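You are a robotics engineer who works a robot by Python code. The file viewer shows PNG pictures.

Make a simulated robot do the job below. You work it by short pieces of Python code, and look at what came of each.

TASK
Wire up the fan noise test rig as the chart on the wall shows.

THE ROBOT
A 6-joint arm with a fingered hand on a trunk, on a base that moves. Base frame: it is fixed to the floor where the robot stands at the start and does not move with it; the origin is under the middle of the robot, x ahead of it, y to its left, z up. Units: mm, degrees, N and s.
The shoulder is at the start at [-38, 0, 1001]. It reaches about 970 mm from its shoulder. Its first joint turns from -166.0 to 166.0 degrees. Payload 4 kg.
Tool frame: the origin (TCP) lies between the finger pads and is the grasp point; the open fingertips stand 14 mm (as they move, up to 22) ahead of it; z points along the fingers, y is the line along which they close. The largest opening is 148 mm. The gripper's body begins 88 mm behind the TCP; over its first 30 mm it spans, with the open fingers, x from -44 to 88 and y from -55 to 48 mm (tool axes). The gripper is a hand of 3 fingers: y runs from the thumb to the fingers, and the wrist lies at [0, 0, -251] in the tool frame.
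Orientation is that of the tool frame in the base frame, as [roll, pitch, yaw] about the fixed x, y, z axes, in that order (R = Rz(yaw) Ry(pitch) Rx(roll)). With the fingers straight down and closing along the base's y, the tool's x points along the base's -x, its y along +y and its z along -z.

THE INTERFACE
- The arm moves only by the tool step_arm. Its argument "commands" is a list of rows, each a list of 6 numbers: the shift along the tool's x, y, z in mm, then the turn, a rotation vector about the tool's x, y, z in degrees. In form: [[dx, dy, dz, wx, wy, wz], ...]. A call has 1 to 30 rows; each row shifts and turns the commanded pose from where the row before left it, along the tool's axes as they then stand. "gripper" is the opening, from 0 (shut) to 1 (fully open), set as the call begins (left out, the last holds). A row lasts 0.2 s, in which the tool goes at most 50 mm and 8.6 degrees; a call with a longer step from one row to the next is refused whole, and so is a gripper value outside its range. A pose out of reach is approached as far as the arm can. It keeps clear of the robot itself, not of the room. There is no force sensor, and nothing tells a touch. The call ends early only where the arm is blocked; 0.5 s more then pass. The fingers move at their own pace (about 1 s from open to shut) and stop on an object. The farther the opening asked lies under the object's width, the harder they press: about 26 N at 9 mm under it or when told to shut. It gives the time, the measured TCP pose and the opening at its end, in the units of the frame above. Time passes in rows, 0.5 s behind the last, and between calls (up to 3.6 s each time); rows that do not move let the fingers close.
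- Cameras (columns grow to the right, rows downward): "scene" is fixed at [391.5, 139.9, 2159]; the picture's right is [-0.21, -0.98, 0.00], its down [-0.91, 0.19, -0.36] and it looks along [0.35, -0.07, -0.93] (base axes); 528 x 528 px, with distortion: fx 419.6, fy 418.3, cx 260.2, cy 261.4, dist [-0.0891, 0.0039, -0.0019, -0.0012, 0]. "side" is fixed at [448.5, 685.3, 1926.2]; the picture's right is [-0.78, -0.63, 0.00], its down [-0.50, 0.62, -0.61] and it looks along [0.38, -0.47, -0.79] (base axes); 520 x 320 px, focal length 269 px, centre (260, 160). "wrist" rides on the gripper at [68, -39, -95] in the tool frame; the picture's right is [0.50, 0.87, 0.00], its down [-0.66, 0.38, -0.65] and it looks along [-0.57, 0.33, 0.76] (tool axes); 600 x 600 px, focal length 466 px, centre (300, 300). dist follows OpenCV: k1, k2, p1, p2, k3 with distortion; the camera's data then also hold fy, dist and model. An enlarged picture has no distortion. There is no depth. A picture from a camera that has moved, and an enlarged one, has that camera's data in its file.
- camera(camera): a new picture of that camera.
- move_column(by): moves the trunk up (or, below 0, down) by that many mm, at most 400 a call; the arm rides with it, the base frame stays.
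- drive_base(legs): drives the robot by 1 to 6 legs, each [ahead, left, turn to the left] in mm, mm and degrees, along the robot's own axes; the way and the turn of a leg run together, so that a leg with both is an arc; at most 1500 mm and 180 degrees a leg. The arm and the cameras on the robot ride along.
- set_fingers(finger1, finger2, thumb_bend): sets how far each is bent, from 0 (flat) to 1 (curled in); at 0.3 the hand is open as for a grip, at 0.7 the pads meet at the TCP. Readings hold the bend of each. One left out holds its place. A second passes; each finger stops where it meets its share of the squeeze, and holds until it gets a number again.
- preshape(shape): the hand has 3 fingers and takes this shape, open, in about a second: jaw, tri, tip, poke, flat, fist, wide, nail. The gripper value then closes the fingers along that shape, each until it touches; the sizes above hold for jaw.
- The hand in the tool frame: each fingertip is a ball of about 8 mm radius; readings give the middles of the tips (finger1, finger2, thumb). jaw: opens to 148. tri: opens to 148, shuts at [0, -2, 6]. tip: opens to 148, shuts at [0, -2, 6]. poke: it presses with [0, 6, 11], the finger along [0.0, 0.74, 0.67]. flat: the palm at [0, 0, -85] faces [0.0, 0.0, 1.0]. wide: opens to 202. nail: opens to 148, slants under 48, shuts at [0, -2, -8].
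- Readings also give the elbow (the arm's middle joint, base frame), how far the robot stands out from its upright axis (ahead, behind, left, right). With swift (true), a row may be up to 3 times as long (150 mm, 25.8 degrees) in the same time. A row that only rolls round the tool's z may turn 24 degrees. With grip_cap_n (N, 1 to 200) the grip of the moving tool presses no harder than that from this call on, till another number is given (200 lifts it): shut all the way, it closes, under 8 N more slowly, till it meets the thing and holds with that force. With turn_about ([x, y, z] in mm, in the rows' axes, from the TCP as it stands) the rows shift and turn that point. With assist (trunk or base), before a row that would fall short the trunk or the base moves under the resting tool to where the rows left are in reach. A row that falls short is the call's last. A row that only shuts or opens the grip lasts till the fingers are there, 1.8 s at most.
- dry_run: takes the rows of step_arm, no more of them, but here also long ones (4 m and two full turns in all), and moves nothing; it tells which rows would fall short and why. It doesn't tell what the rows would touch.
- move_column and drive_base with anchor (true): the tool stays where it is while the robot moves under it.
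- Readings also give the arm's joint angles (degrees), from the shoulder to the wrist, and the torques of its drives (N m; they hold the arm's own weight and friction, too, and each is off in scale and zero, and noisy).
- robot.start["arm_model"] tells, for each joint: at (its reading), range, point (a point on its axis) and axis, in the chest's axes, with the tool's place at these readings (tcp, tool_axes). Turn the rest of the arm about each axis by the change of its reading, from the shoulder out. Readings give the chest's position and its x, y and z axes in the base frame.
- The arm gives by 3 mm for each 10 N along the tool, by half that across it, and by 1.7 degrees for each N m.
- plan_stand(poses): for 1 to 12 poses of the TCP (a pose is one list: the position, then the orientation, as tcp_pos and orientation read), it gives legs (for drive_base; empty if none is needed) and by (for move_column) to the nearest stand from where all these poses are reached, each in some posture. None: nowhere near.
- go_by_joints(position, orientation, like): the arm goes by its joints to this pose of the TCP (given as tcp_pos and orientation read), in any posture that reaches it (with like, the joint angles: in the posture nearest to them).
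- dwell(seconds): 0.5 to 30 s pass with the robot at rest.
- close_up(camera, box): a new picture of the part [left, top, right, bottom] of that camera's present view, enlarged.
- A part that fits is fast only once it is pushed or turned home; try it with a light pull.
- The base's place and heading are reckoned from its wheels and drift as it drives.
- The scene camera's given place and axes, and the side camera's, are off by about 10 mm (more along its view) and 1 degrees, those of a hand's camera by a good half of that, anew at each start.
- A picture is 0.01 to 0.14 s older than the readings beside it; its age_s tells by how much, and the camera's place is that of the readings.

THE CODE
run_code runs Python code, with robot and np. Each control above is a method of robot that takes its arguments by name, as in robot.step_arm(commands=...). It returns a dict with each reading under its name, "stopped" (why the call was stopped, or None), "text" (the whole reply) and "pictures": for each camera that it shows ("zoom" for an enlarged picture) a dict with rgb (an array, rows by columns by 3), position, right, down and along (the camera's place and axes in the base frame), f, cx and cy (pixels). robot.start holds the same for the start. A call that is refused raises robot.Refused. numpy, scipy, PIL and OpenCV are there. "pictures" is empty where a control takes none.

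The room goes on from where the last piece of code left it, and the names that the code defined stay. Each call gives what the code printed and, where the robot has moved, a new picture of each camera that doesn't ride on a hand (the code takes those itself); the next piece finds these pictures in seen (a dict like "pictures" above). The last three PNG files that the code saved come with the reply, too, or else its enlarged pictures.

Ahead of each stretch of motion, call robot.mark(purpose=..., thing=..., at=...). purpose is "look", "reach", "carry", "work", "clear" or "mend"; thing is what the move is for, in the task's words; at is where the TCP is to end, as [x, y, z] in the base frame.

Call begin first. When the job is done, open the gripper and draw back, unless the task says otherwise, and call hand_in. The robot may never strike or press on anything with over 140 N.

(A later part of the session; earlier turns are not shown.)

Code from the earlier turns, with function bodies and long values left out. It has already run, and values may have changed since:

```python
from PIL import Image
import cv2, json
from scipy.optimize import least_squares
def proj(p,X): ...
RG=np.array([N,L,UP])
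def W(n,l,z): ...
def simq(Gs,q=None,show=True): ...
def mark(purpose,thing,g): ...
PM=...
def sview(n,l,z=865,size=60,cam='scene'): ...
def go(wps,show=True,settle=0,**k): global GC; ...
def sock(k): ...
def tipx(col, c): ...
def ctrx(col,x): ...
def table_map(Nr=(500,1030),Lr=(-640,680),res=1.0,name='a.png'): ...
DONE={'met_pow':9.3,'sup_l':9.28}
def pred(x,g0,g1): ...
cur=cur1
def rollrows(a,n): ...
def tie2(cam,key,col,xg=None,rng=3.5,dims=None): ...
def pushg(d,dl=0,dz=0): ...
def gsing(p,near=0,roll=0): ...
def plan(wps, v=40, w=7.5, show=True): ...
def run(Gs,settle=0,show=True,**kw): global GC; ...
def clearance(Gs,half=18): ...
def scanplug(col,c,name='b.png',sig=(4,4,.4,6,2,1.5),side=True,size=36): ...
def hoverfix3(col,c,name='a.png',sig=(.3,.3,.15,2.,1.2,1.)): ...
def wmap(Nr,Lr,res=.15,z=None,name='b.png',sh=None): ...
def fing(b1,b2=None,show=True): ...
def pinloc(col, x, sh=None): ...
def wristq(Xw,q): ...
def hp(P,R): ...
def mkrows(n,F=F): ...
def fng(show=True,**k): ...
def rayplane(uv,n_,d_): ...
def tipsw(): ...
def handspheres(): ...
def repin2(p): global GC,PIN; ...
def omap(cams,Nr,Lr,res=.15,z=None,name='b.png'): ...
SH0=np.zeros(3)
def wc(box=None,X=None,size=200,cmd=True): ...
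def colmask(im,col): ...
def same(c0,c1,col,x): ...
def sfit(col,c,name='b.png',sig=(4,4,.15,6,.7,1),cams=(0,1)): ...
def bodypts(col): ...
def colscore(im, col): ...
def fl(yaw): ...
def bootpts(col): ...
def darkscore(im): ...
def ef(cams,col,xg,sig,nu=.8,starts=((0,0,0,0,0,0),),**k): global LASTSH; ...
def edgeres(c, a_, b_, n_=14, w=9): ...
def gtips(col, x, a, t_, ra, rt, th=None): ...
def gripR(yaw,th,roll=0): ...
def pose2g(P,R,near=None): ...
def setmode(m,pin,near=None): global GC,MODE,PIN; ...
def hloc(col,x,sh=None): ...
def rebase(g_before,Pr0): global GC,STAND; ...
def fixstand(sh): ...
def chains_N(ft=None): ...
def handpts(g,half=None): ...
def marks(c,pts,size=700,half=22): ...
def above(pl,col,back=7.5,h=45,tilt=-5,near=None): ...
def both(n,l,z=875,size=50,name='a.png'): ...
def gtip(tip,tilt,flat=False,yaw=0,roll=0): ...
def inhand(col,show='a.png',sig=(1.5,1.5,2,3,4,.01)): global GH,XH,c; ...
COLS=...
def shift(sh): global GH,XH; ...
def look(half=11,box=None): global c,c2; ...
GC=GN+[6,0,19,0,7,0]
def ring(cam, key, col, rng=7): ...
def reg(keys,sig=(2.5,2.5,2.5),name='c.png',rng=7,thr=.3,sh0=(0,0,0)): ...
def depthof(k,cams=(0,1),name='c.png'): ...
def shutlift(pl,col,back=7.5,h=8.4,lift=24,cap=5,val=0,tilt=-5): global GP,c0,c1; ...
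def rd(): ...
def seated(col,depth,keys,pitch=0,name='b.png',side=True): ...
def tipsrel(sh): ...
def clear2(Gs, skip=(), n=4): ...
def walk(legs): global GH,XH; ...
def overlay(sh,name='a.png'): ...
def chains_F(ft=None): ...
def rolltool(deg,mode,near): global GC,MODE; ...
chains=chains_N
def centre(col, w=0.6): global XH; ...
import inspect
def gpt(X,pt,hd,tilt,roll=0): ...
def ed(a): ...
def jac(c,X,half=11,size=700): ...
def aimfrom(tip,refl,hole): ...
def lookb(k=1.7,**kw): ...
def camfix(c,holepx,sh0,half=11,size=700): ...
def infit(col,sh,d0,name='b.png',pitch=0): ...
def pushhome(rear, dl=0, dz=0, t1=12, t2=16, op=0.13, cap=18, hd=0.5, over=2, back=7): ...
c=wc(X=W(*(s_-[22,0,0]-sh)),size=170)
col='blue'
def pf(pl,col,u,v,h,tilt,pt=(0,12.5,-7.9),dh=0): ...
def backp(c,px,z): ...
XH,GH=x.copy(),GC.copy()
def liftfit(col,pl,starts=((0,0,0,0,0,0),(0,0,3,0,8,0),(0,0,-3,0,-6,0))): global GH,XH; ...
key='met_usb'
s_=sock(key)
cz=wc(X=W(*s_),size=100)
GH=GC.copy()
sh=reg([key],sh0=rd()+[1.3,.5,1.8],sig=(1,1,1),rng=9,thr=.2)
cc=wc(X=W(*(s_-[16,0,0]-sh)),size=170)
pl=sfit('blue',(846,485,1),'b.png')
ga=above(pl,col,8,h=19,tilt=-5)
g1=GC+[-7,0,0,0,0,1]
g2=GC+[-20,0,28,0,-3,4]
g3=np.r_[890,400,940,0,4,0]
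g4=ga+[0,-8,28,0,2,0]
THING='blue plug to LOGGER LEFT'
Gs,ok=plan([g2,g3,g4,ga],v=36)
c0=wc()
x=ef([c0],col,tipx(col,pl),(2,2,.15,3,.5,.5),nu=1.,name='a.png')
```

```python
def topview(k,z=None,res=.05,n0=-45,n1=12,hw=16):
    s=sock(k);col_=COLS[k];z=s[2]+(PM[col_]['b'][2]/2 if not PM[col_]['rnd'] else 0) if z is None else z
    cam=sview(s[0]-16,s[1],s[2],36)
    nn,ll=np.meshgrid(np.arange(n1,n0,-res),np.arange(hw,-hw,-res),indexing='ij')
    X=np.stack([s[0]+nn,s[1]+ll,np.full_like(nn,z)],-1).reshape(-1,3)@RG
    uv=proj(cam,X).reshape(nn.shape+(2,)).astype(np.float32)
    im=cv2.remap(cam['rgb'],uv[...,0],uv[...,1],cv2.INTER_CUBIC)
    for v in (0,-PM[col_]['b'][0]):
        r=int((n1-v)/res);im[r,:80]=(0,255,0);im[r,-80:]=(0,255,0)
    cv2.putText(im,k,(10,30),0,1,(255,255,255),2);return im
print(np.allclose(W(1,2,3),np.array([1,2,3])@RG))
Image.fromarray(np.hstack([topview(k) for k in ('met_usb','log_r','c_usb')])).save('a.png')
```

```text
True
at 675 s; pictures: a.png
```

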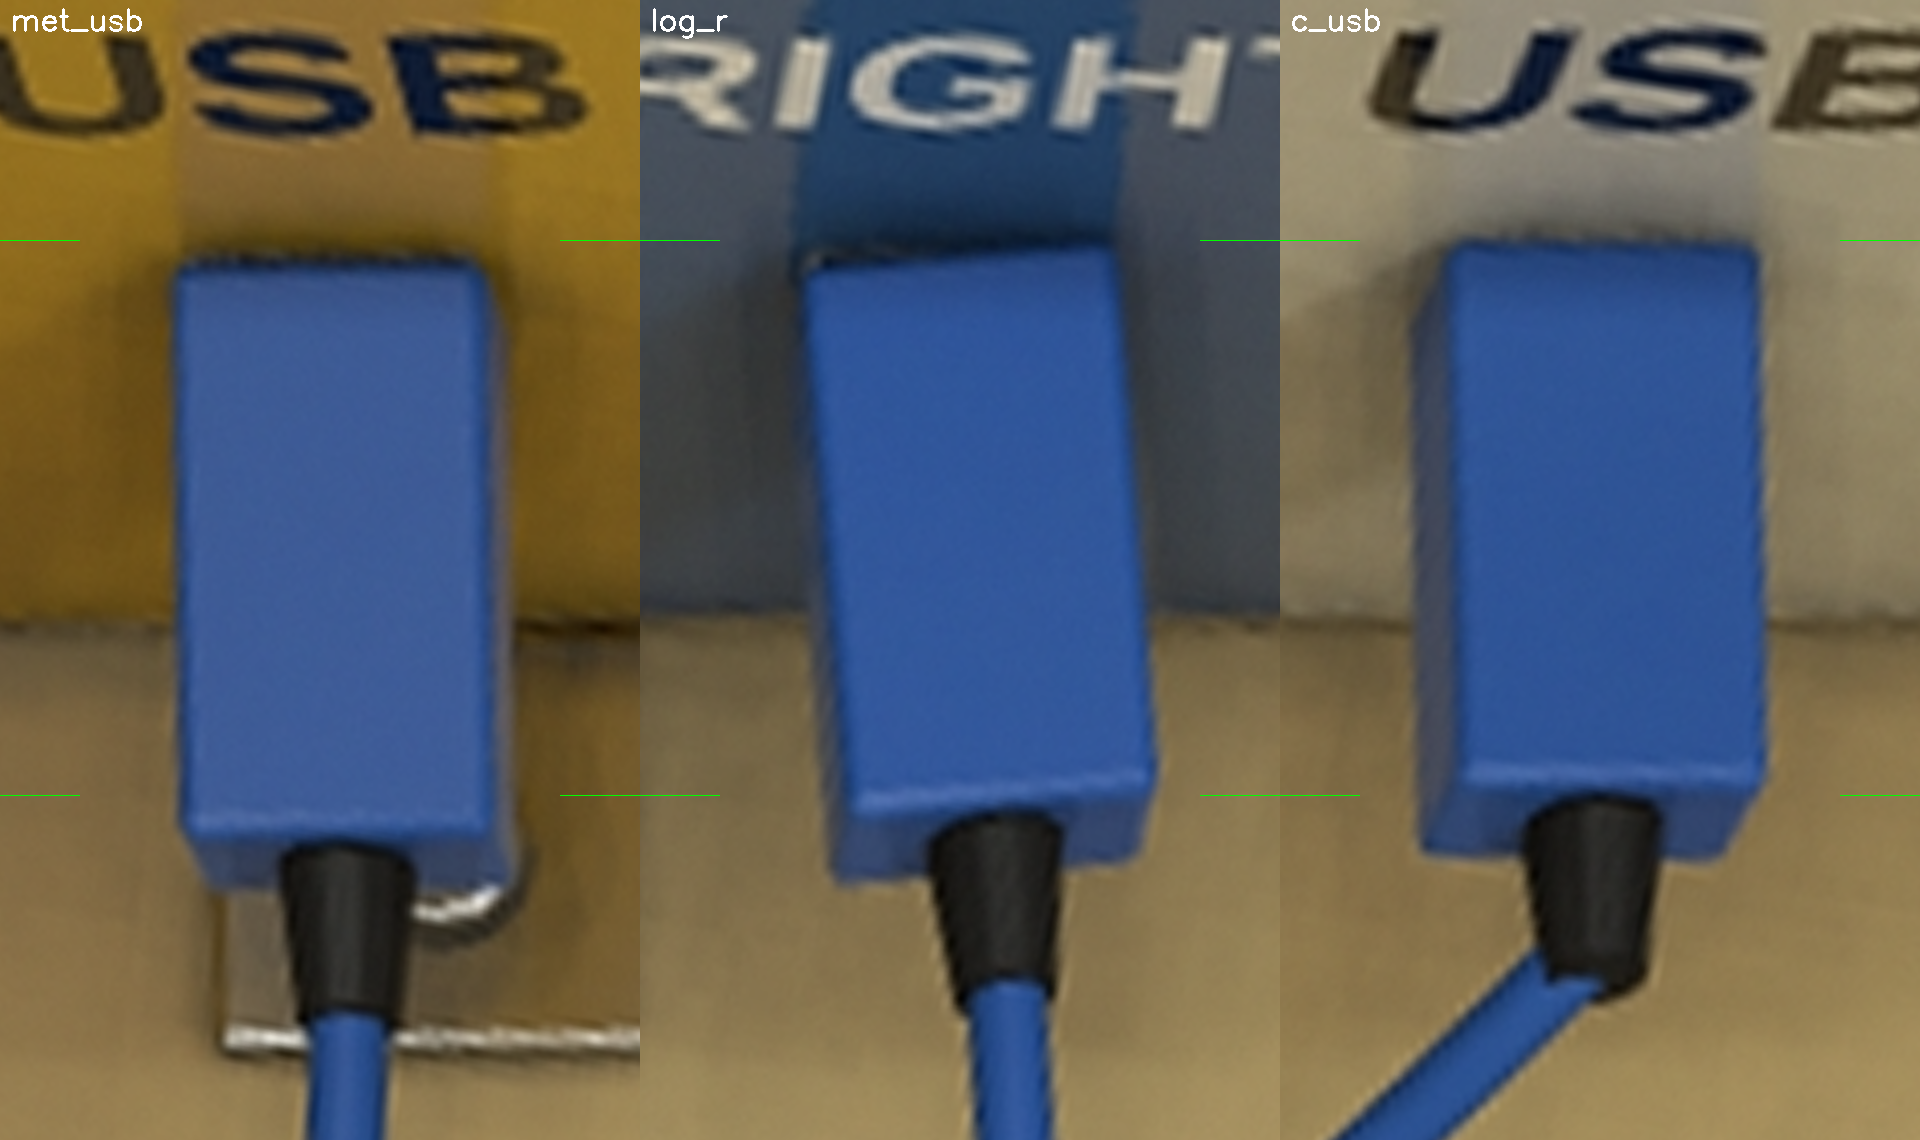

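```python
print(DONE)
GC[:3]+=LASTSH;pl=ctrx(col,x)
mark('reach',THING,above(pl,col,9.5,h=7.8))
shutlift(pl,col,9.5,h=7.8,val=.08,cap=6,tilt=-5);x=liftfit(col,pl)
```

```text
{'met_pow': 9.3, 'sup_l': 9.28, 'log_r': 8.9, 'heat_out': 14, 'c_pow': np.float64(9.7), 'c_heat': np.float64(14.7), 'sup_r': np.float64(9.4), 'c_usb': np.float64(8.8), 'mic_out': np.float64(14.2), 'met_mic': np.float64(13.8), 'met_usb': np.float64(7.6)}
t 675.6 g [840.34 482.48 868.93   3.17  -5.6   -0.2 ] err [ 0.62 -2.96  1.53 -0.5  -0.6  -0.2 ] q [-23.4  24.5  73.4  -3.6  75.3  20.7] tips [[21.3, 11.9, -7.5], [-21.1, 12.4, -7.9]]
shut 676.7 [[15.3, 8.9, -9.9], [-15.0, 8.1, -9.8], [0.3, -16.6, -9.6]] 21.5
t 678.0 g [839.23 482.44 890.54   3.27  -5.5   -0.2 ] err [-0.49 -3.01 -0.86 -0.4  -0.5  -0.2 ] q [-23.6  23.5  71.3  -3.6  78.3  20.7] tips [[14.8, 6.8, -8.9], [-15.5, 6.6, -8.8]]
lifted [[14.8, 6.8, -8.9], [-15.5, 6.6, -8.8], [-1.0, -16.4, -9.8]] 19.3
tip [866.15 486.85 890.26] ypr [ 5.73  7.2  -0.71] shift [ 0.03 -0.01  0.  ] sc 247 
  f1 [10.38 15.97  5.6 ] th [  9.08 -14.3    5.31] pin [10.35  1.17  4.46]
at 678 s; pictures: scene, side, a.png
```

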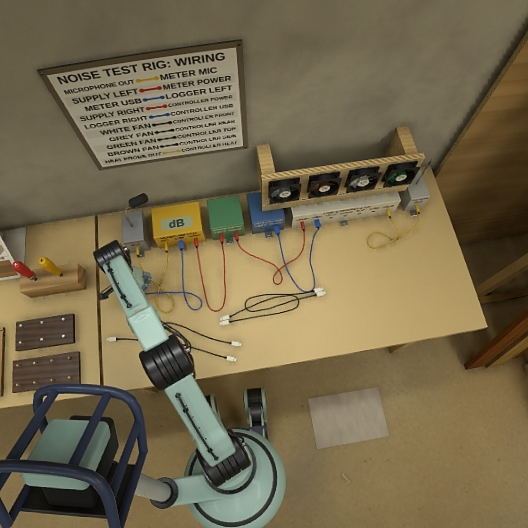

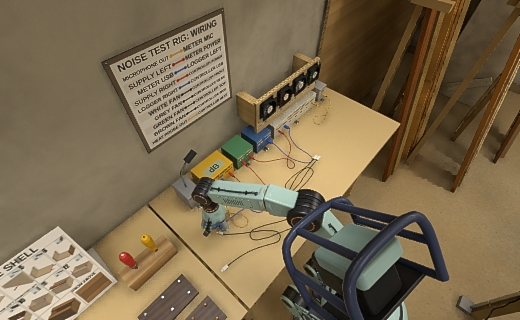

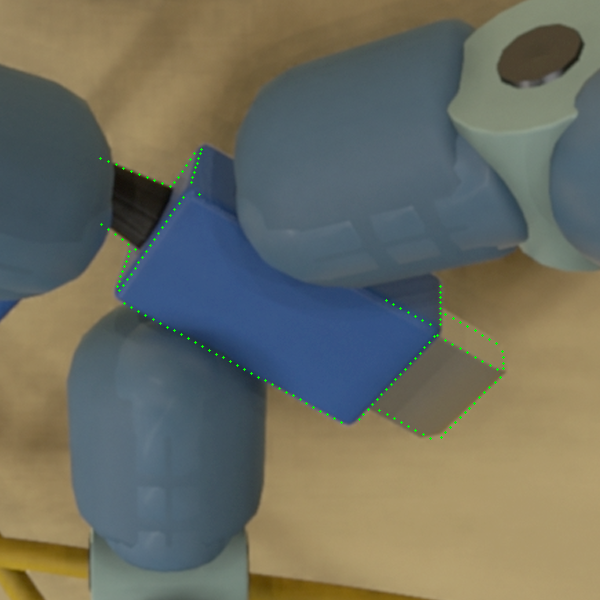

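```python
key='log_l';s_=sock(key)
for tl in (6,10,14,18):
    g=gtip(s_+[3,0,0],tl,flat=True);print(tl,g,pred(XH,GH,g)[3:],clear2([g]))
g=gtip(s_+[-16,0,-4],11,flat=True)
w1=np.r_[835,440,945,-5,0,0];w2=np.r_[835,300,985,-20,8,0];w3=np.r_[865,150,960,-20,10,0];w4=np.r_[912,72,912,-6,11,0]
Gs,ok=plan([w1,w2,w3,w4,g],v=26,w=6);simq(Gs);print(clear2(Gs))
t=table_map((680,1000),(0,520),0.45,'b.png')
```

```text
6 [961.2   60.45 895.71  -1.8    6.     1.07] [ 0.   18.23  0.  ] [(-4.8, 'device', 'f1pip'), (-2.0, 'device', 'f2pip'), (-1.1, 'log_r', 'f2dippip'), (15.0, 'fans', 'wrist')]
10 [961.54  60.45 893.89  -1.72  10.     1.19] [-0.   22.23  0.  ] [(-2.5, 'device', 'f1pip'), (-2.0, 'log_r', 'f2dippip'), (0.1, 'device', 'f2pip'), (22.6, 'table', 'thtip')]
14 [962.    60.45 892.1   -1.63  14.     1.31] [-0.   26.23  0.  ] [(-2.9, 'log_r', 'f2dippip'), (-0.3, 'device', 'f1pip'), (2.2, 'device', 'f2pip'), (18.1, 'table', 'thdip')]
18 [962.59  60.45 890.35  -1.54  18.     1.42] [-0.   30.23  0.  ] [(-3.7, 'log_r', 'f2dippip'), (1.9, 'device', 'f1pip'), (4.2, 'device', 'f2pip'), (13.2, 'table', 'thdip')]
22 rows 1 0 every row is in reach []
n 22 end q [ 22.  30.  61.  11.  67. -23.] min [-23.   4.  61.  -6.  64. -23.] max [22. 30. 86. 11. 77. 30.] step [3. 4. 5. 2. 1. 7.] err 0.0
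[(-2.3, 'log_r', 'f2dippip'), (17.0, 'device', 'f1pip'), (17.7, 'table', 'thdip'), (19.7, 'device', 'f2pip')]
at 678 s; pictures: scene, side, b.png
```

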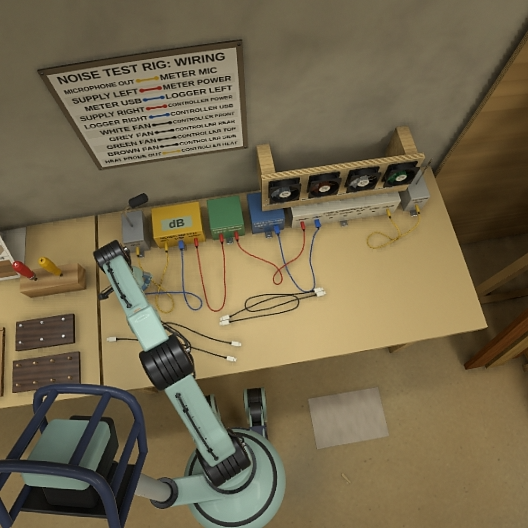

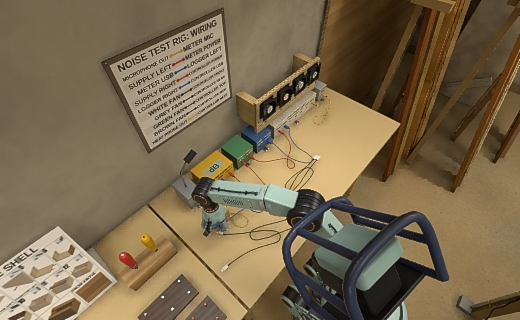

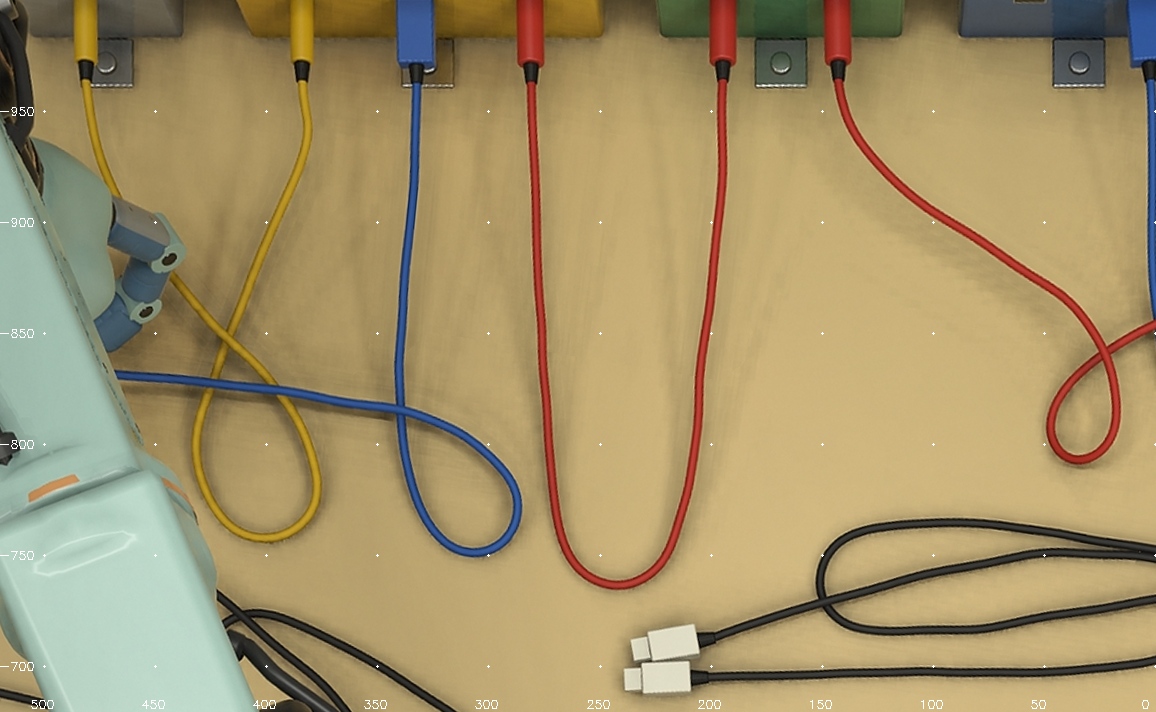

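```python
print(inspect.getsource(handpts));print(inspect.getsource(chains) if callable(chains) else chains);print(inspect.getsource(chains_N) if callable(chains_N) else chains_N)
Image.fromarray(wc(box=(0,0,600,600))['rgb']).resize((1200,1200)).save('a.png')
```

```text
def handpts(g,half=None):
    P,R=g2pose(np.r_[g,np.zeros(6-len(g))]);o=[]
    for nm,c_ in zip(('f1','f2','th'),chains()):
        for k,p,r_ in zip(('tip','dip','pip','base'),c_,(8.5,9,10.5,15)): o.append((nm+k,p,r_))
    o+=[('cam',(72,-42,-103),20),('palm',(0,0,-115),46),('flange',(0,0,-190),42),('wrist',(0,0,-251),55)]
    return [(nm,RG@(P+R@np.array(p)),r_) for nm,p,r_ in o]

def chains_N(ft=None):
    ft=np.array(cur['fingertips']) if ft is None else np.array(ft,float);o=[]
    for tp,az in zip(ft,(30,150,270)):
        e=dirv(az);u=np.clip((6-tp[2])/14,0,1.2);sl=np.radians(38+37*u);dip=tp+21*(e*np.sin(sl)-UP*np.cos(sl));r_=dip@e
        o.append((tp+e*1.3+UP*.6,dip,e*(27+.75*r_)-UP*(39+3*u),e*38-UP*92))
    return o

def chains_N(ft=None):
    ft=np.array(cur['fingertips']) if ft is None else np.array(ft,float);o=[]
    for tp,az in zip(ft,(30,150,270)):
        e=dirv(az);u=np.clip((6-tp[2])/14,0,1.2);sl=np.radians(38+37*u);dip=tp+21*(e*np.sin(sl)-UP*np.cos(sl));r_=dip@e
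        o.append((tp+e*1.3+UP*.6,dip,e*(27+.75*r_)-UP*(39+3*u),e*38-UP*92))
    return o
at 678 s; pictures: a.png
```

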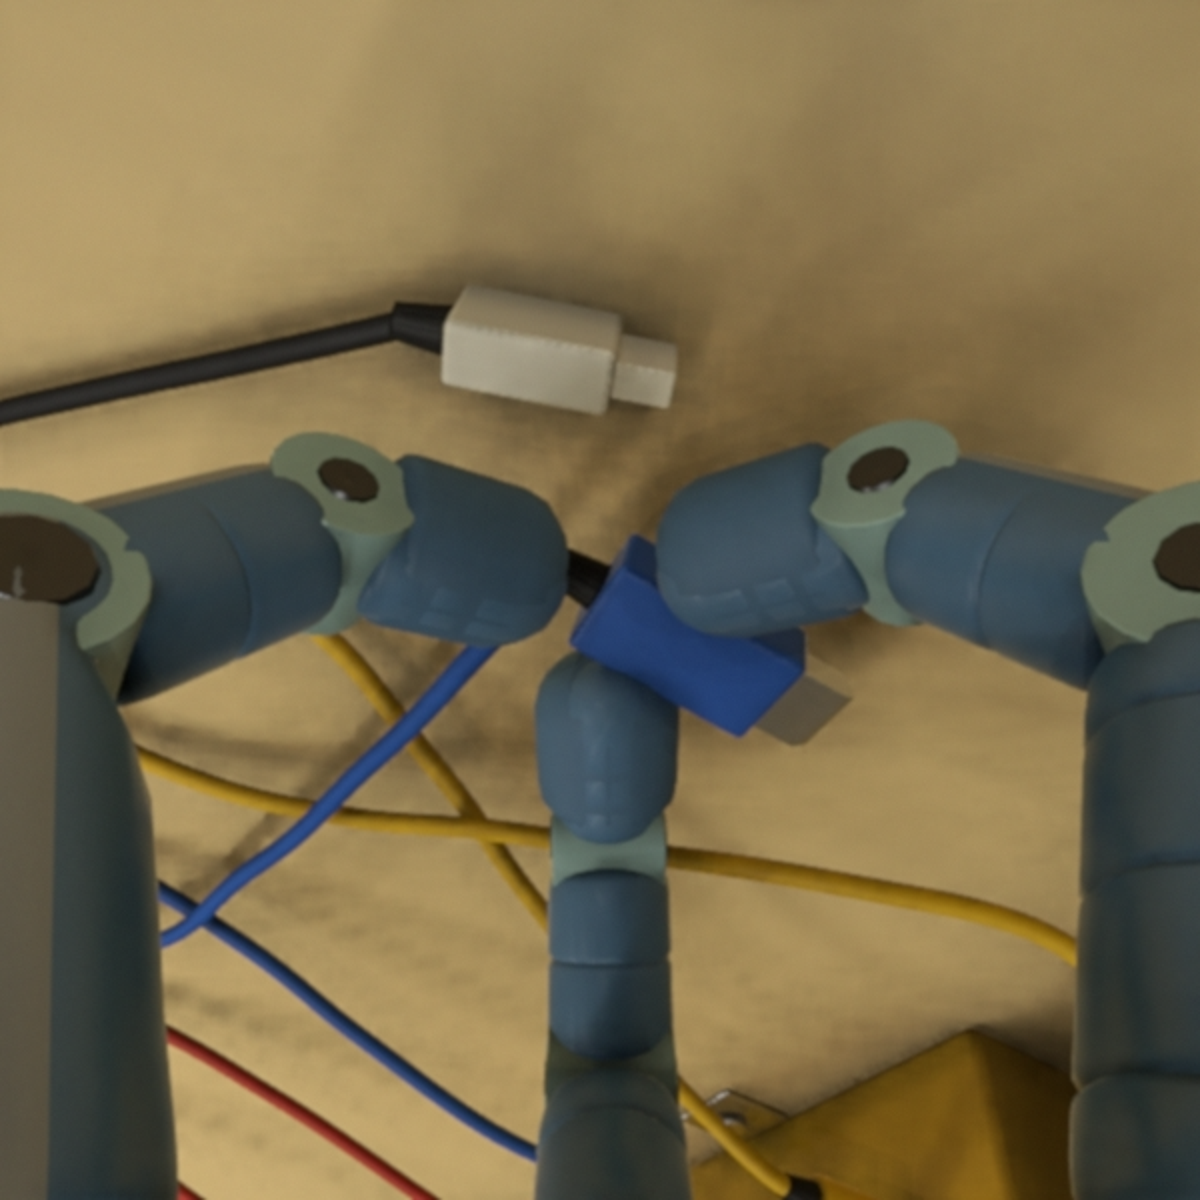

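```python
def gtip2(tip,tilt,yaw=0,proll=0):
    def f(v):
        g=np.r_[v[:4],tilt,v[4]];x=pred(XH,GH,g);return np.r_[x[:3]-tip,x[3]-yaw,x[5]-proll]
    v=least_squares(f,np.r_[tip-[30,0,15],yaw,0]).x;g=np.r_[v[:4],tilt,v[4]];g[3]+=360*np.round((GC[3]-g[3])/360);return g
res=[]
for tl in (6,9,12,15):
    for yw in (-6,-3,0,3):
        for rl in (-5,0):
            g=gtip2(s_+[2,.3,.7],tl,yw,rl);cl=clear2([g],n=6);dv=min(e[0] for e in cl if e[1]=='device');lr=min(e[0] for e in cl if e[1]=='log_r')
            res.append((min(dv,lr+1),tl,yw,rl,dv,lr))
for r in sorted(res)[::-1][:10]: print(r)
```

```text
(1.2, 15, 3, -5, 1.8, 0.2)
(0.3, 12, 3, -5, 0.3, 0.7)
(-0.7, 12, 0, 0, -0.4, -1.7)
(-0.8, 15, 0, -5, -0.8, 0.8)
(-1.1, 9, 3, -5, -1.1, 0.7)
(-1.2, 15, -3, 0, -1.2, -1.7)
(-1.2000000000000002, 12, 3, 0, -0.3, -2.2)
(-1.4, 15, 0, 0, 1.2, -2.4)
(-1.9, 9, 3, 0, -1.9, -1.5)
(-2.0, 15, 3, 0, 1.2, -3.0)
at 678 s; pictures: none, as the robot has not moved
```

```python
g=gtip2(s_+[-14,3,-2],13,2,-4)
w4=np.r_[912,76,912,-6,12,-2]
Gs,ok=plan([w1,w2,w3,w4,g],v=26,w=6);print(clear2(Gs));mark('carry',THING,g)
if ok: run(Gs)
print(cur['fingertips']);x=inhand(col,sig=(1.5,1.5,2,3,5,3))
sh=reg([key],sh0=rd());print(rd())
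```

```text
22 rows 1 0 every row is in reach []
[(0.9, 'log_r', 'f2dippip'), (16.3, 'device', 'f1pip'), (17.3, 'table', 'thdip'), (18.4, 'device', 'f2pip')]
t 682.9 g [943.08  59.38 890.53  -1.83  12.6   -2.6 ] err [-1.78 -3.49  0.   -0.48 -0.4  -0.26] q [ 21.1  27.6  65.1   7.1  62.3 -21.4] tips [[14.8, 6.8, -8.9], [-15.5, 6.6, -8.8]]
[[14.8, 6.8, -8.9], [-15.5, 6.6, -8.8], [0.3, -15.1, -8.3]]
tip [970.61  62.48 898.49] ypr [ 2.28 26.77 -3.42] shift [ 0.02 -0.   -0.02] sc 179 
  f1 [ 9.97 15.96  5.49] th [  8.6  -14.31   5.6 ] pin [9.87 1.15 4.53]
log_l [0.  2.  1.1] 0.94
shift [-1.39 -1.02 -0.26] rot [ 0. -0.  0.] sd [1.85 1.36 1.19] chi 0.0
[-1.68 -1.49 -0.2 ]
at 683 s; pictures: scene, side, a.png, c.png
```

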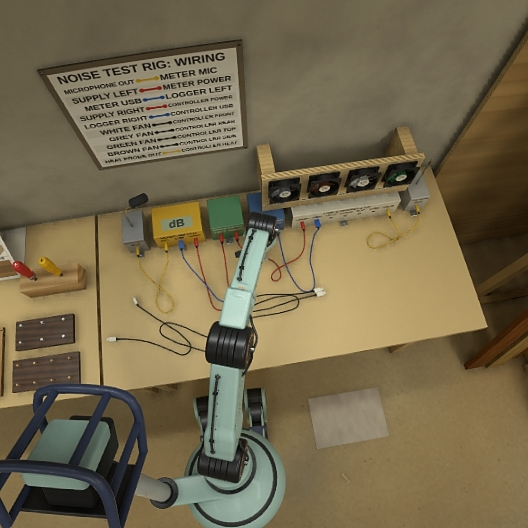

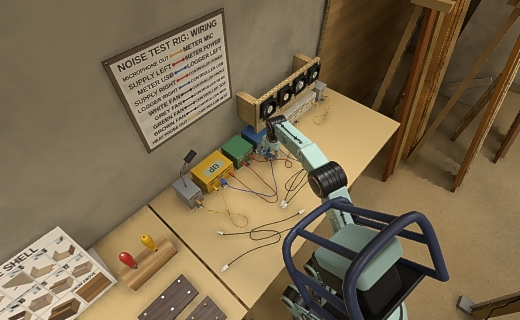

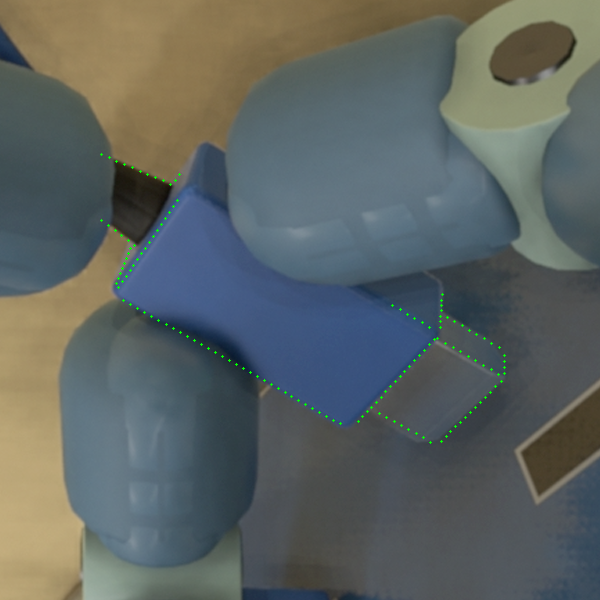

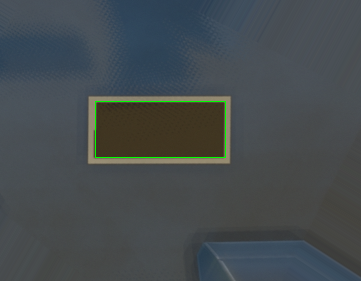

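```python
shift(sh);XH[:3]+=[.6,-.4,-.7]
g=gtip2(s_+[-1.5,0,-.9],12,2,-3.5);print(g,pred(XH,GH,g),clear2([g]))
mark('carry',THING,g);go([g+[-4,1.5,-.5,0,0,0],g],cmd=True,v=4)
def lookz(k=2.0,half=12,off=20):
    global cz,c
    c=cz=wc(X=W(*s_),size=110);im=marks(cz,[s_,pred(XH,GH,GC)[:3]],size=1100,half=half).astype(float);im=np.clip((im-off)*k,0,255).astype(np.uint8)
    c2=wc(box=(150,140,510,500));Image.fromarray(np.hstack([im,np.pad(cv2.resize(c2['rgb'],(800,800)),((0,300),(0,0),(0,0)))])).save('a.png');print(cur['fingertips'],rd(),'\n',jac(cz,s_,half,1100))
lookz()
```

```text
[956.4   60.2  891.93  -1.63  12.    -2.48] [982.87  59.27 898.73   2.    25.77  -3.5 ] [(-0.8, 'log_r', 'f2dippip'), (3.9, 'device', 'f1pip'), (6.4, 'device', 'f2pip'), (18.6, 'table', 'thtip')]
t 684.4 g [953.88  56.44 891.86  -1.73  11.8   -2.5 ] err [-2.52 -3.76 -0.08 -0.11 -0.2  -0.02] q [ 20.8  30.5  59.4   6.6  65.8 -20.6] tips [[14.8, 6.8, -8.9], [-15.5, 6.6, -8.8]]
[[14.8, 6.8, -8.9], [-15.5, 6.6, -8.8], [0.3, -15.1, -8.3]] [-2.42 -1.76 -0.28] 
 [[ 35.73  30.3   15.45]
 [  7.45 -26.56  39.76]]
at 684 s; pictures: scene, side, a.png
```

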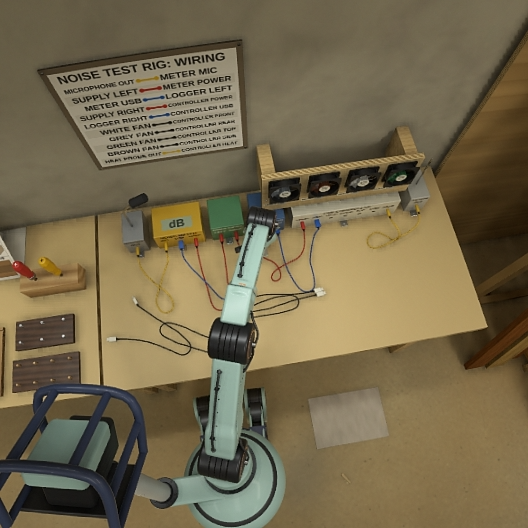

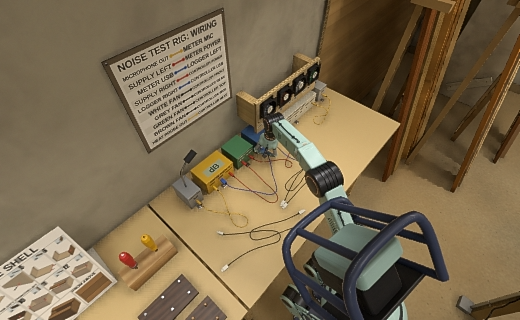

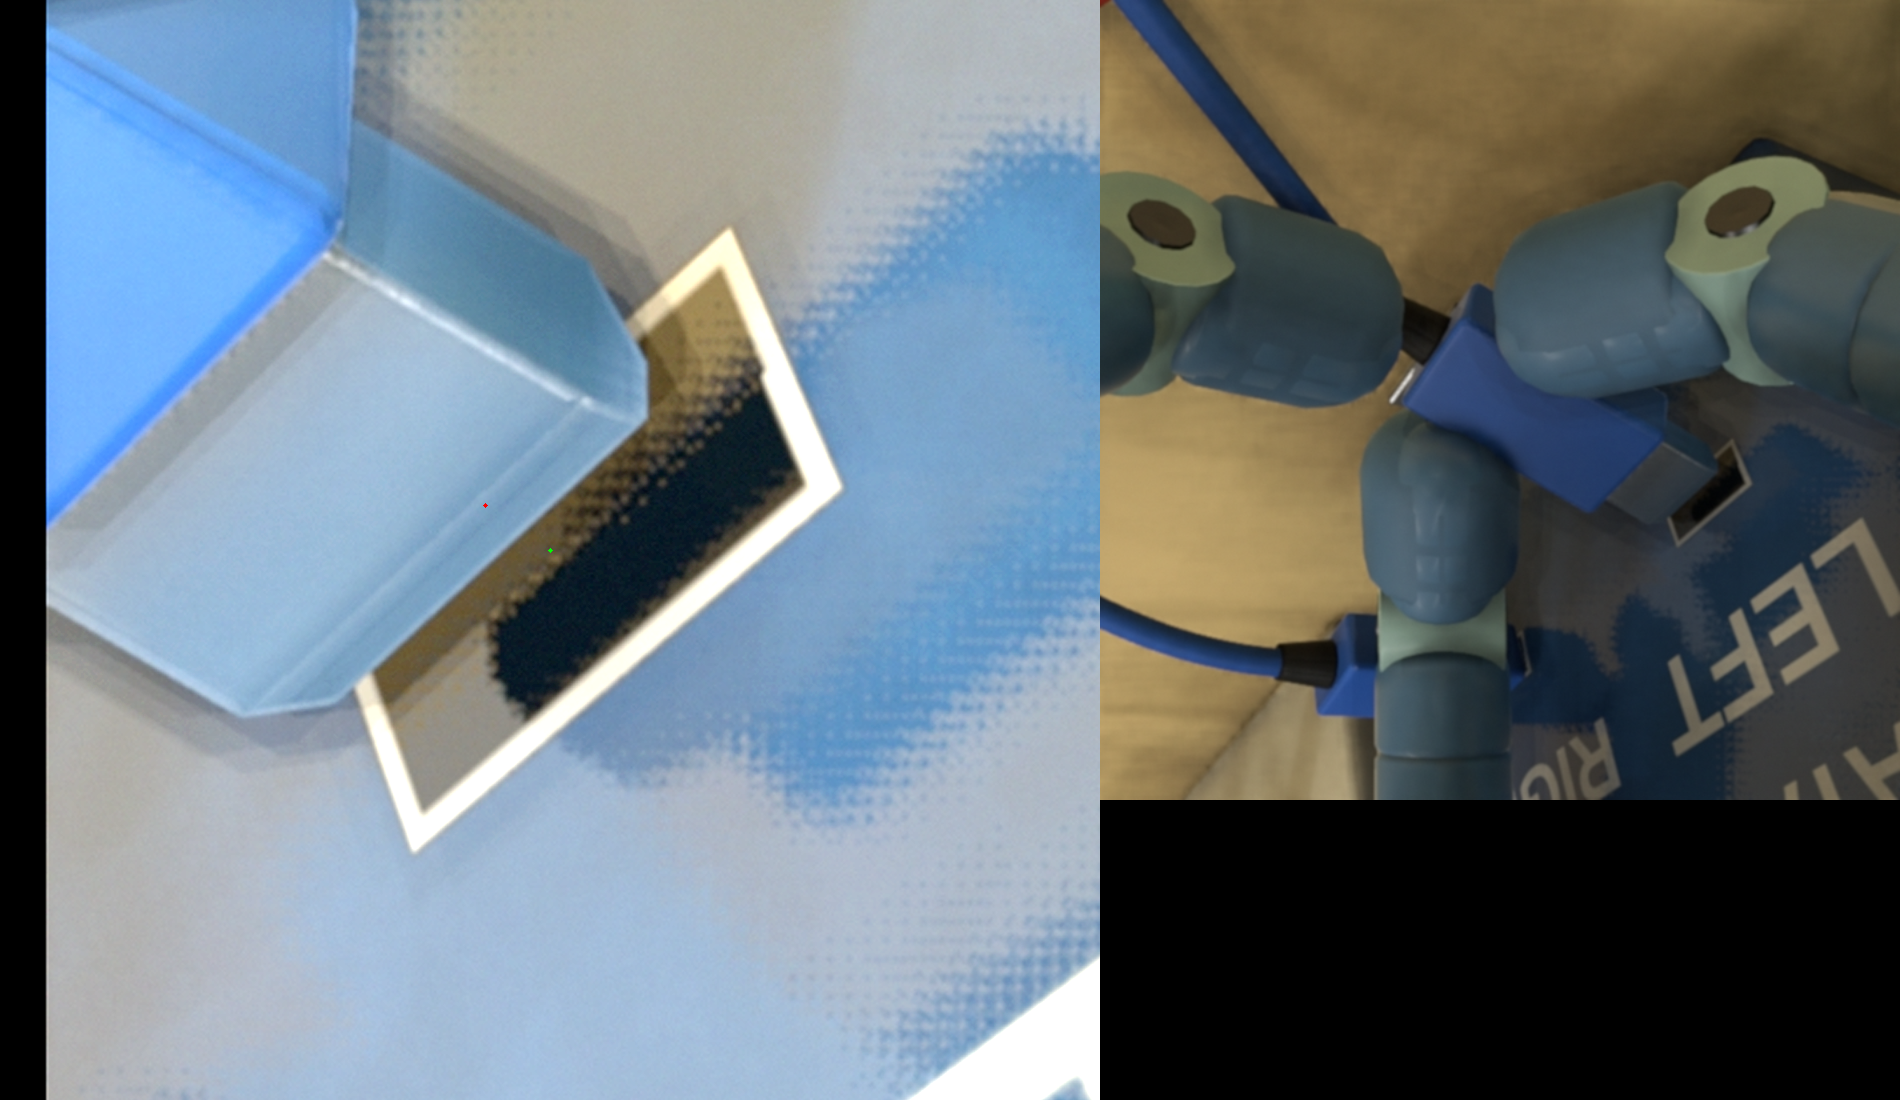

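```python
XH=pred(XH,GH,GC);XH[:3]=s_+[-2.8,.3,.7];GH=GC.copy()
g1=gtip2(s_+[-.4,0,-.9],12.3,2,-3);g2=gtip2(s_+[3.2,0,.8],13,1.5,-2.5);print(GC,g1,g2,clear2([g2]))
mark('work',THING,g2);go([g1,g2],cmd=True,v=1.6);lookz()
```

```text
[956.4   60.2  891.93  -1.63  12.    -2.48] [958.85  59.87 890.2   -1.42  12.3   -2.01] [962.56  60.06 891.59  -1.72  13.    -1.52] [(-1.7, 'log_r', 'f2dippip'), (-1.6, 'device', 'f1pip'), (1.0, 'device', 'f2pip'), (17.8, 'table', 'thtip')]
t 685.9 g [959.7   58.14 891.41  -1.83  12.3   -1.8 ] err [-2.85 -1.93 -0.18 -0.11 -0.7  -0.28] q [ 20.9  31.3  58.2   7.5  65.9 -20.9] tips [[14.0, 5.7, -9.2], [-15.1, 7.3, -8.5]]
[[14.0, 5.7, -9.2], [-15.1, 7.3, -8.5], [0.8, -16.2, -8.9]] [-2.75  0.07 -0.38] 
 [[ 35.9   28.77  15.37]
 [  6.86 -27.23  38.84]]
at 686 s; pictures: scene, side, a.png
```

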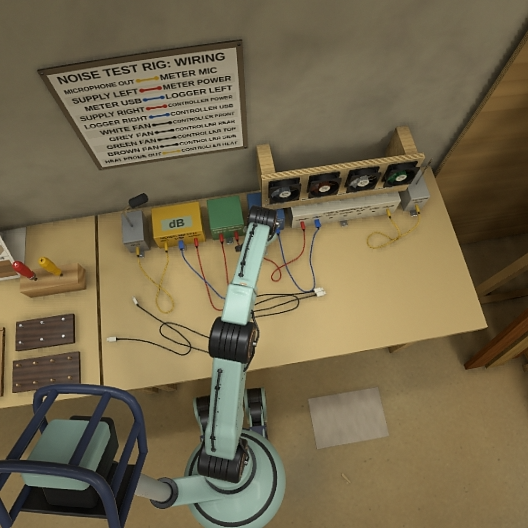

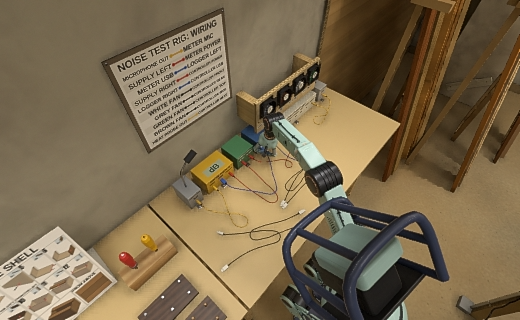

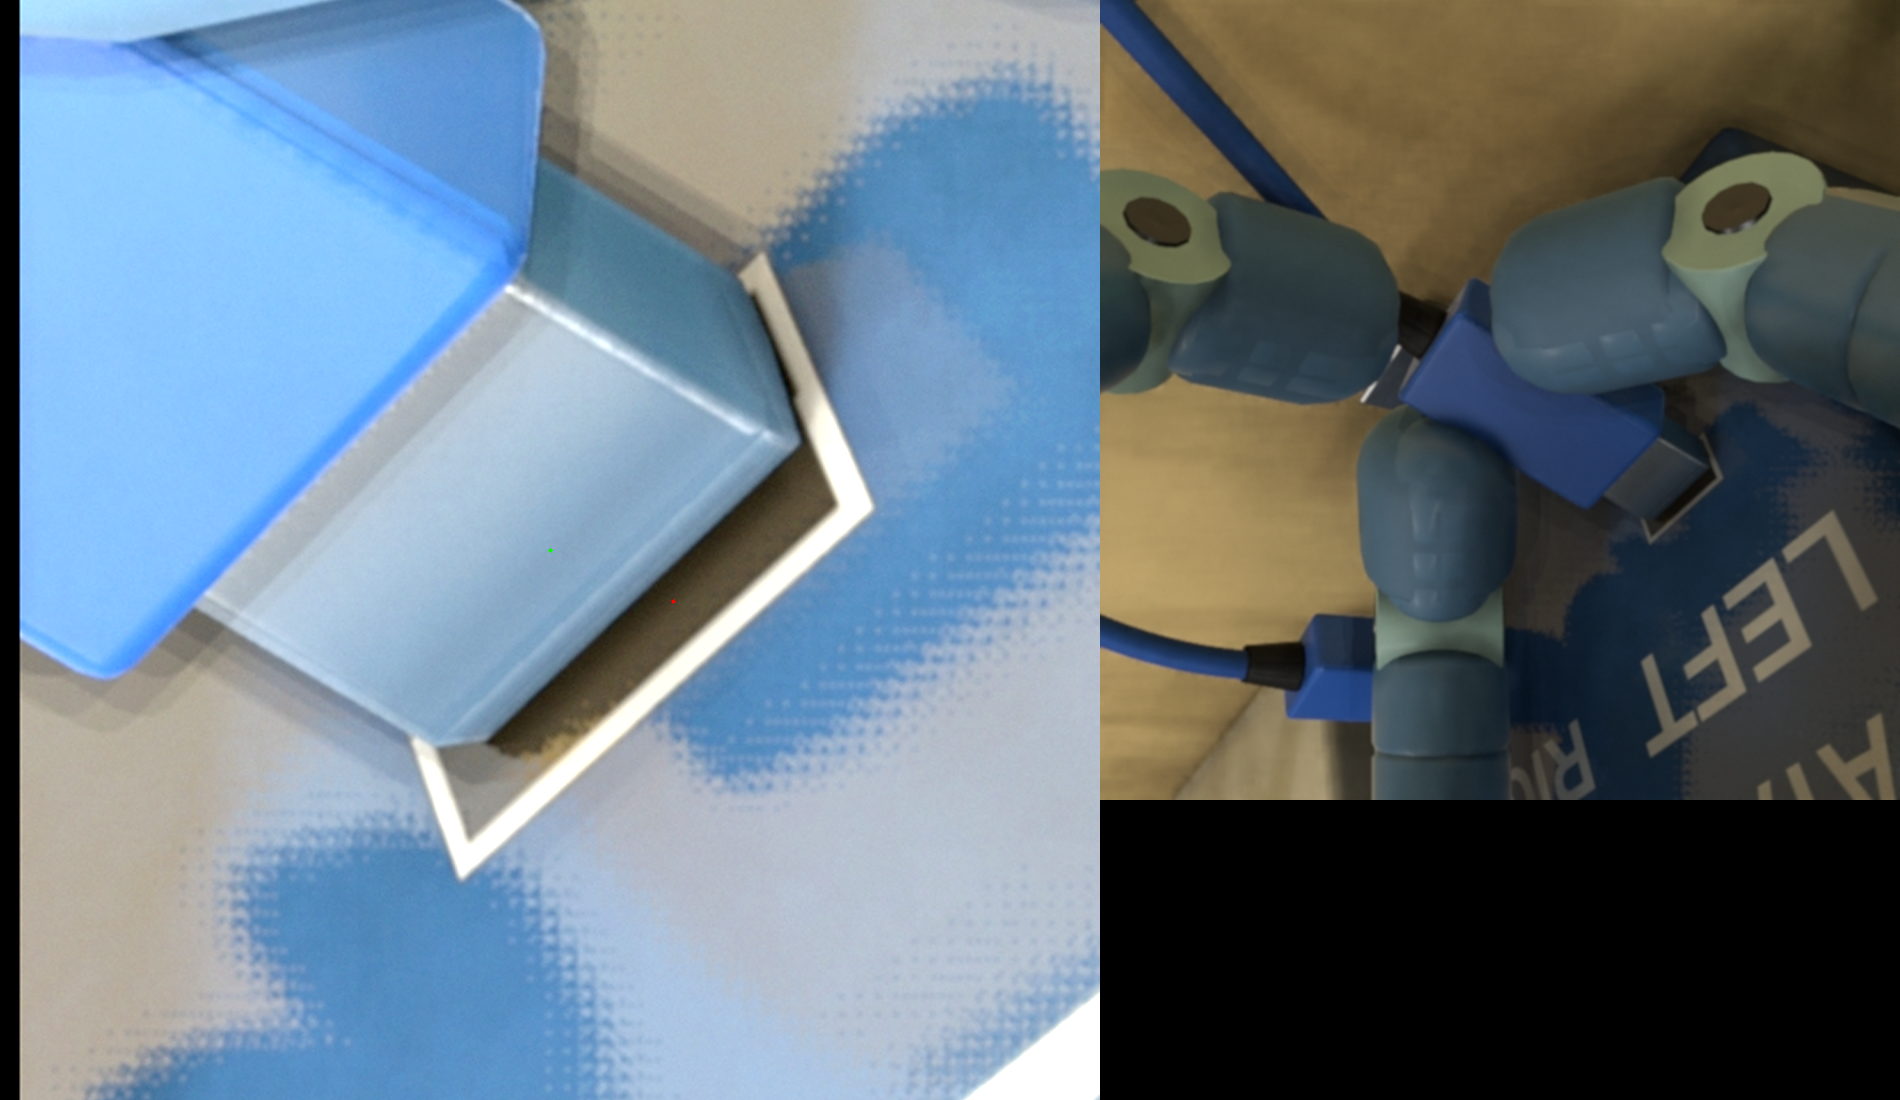

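```python
g1=GC+[.8,-.3,3,0,1.5,0];g2=GC+[1.6,-.3,7.5,-.5,4,.5];g3=GC+[3.2,-.3,12.3,-1,7,1];print(clear2([g1,g2,g3]))
mark('work',THING,g3);go([g1,g2,g3],cmd=True,v=2.5,w=3);lookz();print(tipsrel(rd()),cur['joint torques'])
```

```text
[(-1.0, 'device', 'f1pip'), (0.7, 'log_r', 'f2dip'), (1.2, 'device', 'f2pip'), (20.2, 'table', 'thdip')]
t 687.4 g [961.51  57.19 902.3   -2.83  19.    -0.8 ] err [-4.25 -2.57 -1.59 -0.11 -1.   -0.28] q [ 22.   27.   65.8  11.9  57.1 -23.1] tips [[14.7, 4.6, -8.5], [-14.5, 6.3, -9.1]]
[[14.7, 4.6, -8.5], [-14.5, 6.3, -9.1], [-0.1, -19.3, -6.1]] [-4.15 -0.57 -1.79] 
 [[ 34.91  25.99  18.18]
 [  3.99 -29.95  35.66]]
[[-24.96  14.74   1.82]
 [-24.96 -14.48   3.23]
 [-47.28   0.89  -8.48]] [1.24, -24.53, 0.48, -12.14, 1.09, -2.85, 0.12]
at 688 s; pictures: scene, side, a.png
```

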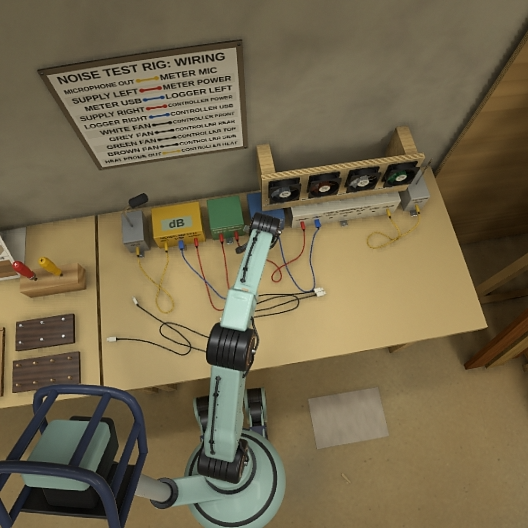

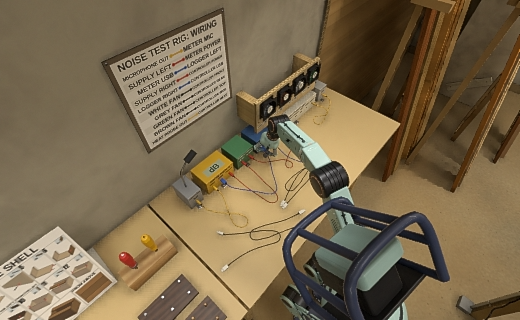

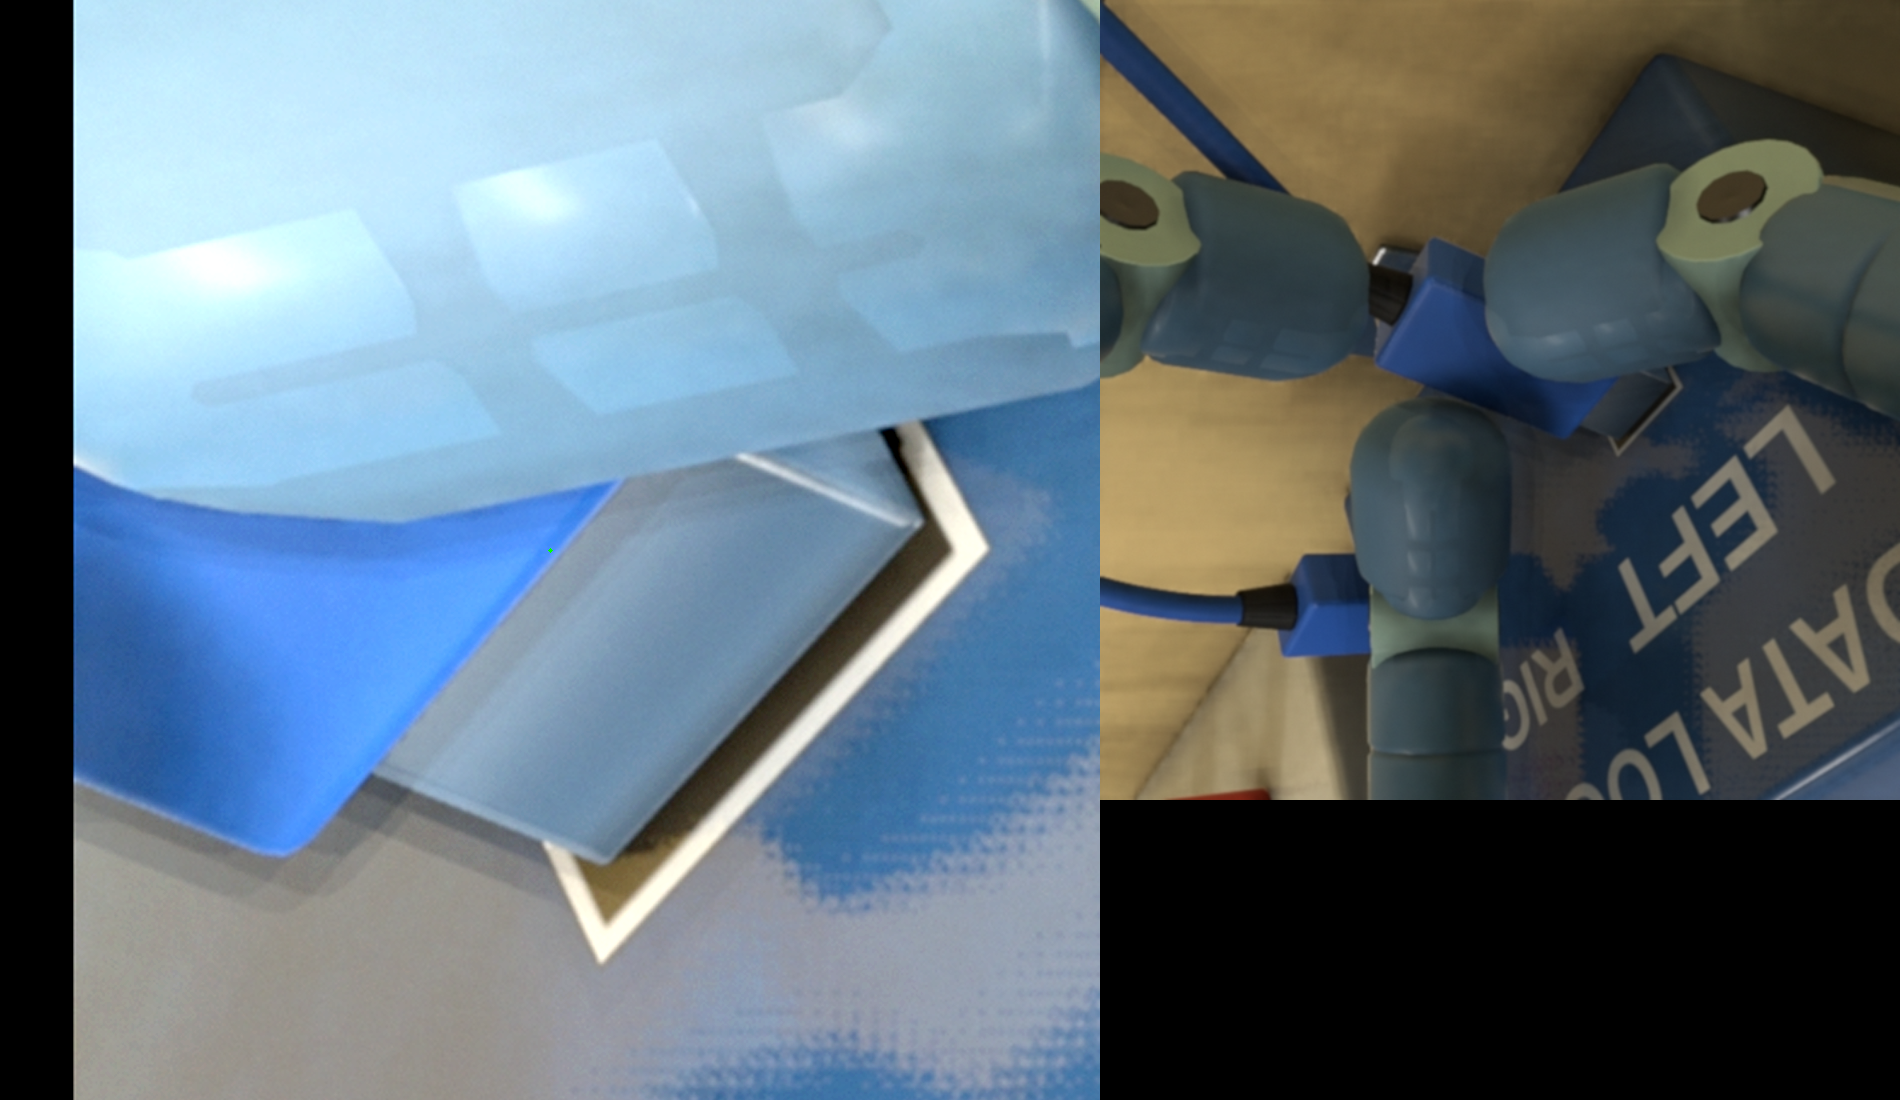

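```python
def seat(d0,p0,r0=0,holepx=None,half=12,size=1100,name='b.png'):
    global sh
    sh=camfix(c,holepx,rd(),half,size) if holepx else reg([key],sh0=rd(),sig=(1,1,1),rng=9,thr=.2)
    cc=wc(X=W(*(s_-[16,0,0]-sh)),size=180);cc['position']=cc['position']+sh@RG
    x=ef([cc],col,np.r_[s_+[d0,0,d0*np.tan(np.radians(p0))*.5],0,p0,r0],(1.2,.3,.4,3,6,4),nu=1.,name=name,starts=((0,0,0,0,0,0),(0,0,0,0,5,0),(0,0,0,0,-5,0)));print('tip rel',x[:3]-s_,'tips',tipsrel(sh+LASTSH-SH0).round(1).tolist());return x
x=seat(2.3,13)
```

```text
log_l [0.  3.  4.9] 0.46
shift [-3.92 -0.04 -2.02] rot [0.02 0.   0.02] sd [0.75 0.64 0.62] chi 0.4
tip [986.01  59.43 902.67] ypr [ 0.36 21.07  0.65] shift [-0.31  0.15  2.85] sc 182 
  f1 [16.48 15.57 11.16] th [ 16.82 -13.64  12.87] pin [18.67  0.74 11.19]
tip rel [1.64 0.16 3.04] tips [[-25.0, 15.4, 4.4], [-25.0, -13.8, 5.8], [-47.4, 1.6, -5.9]]
at 692 s; pictures: c.png, b.png
```

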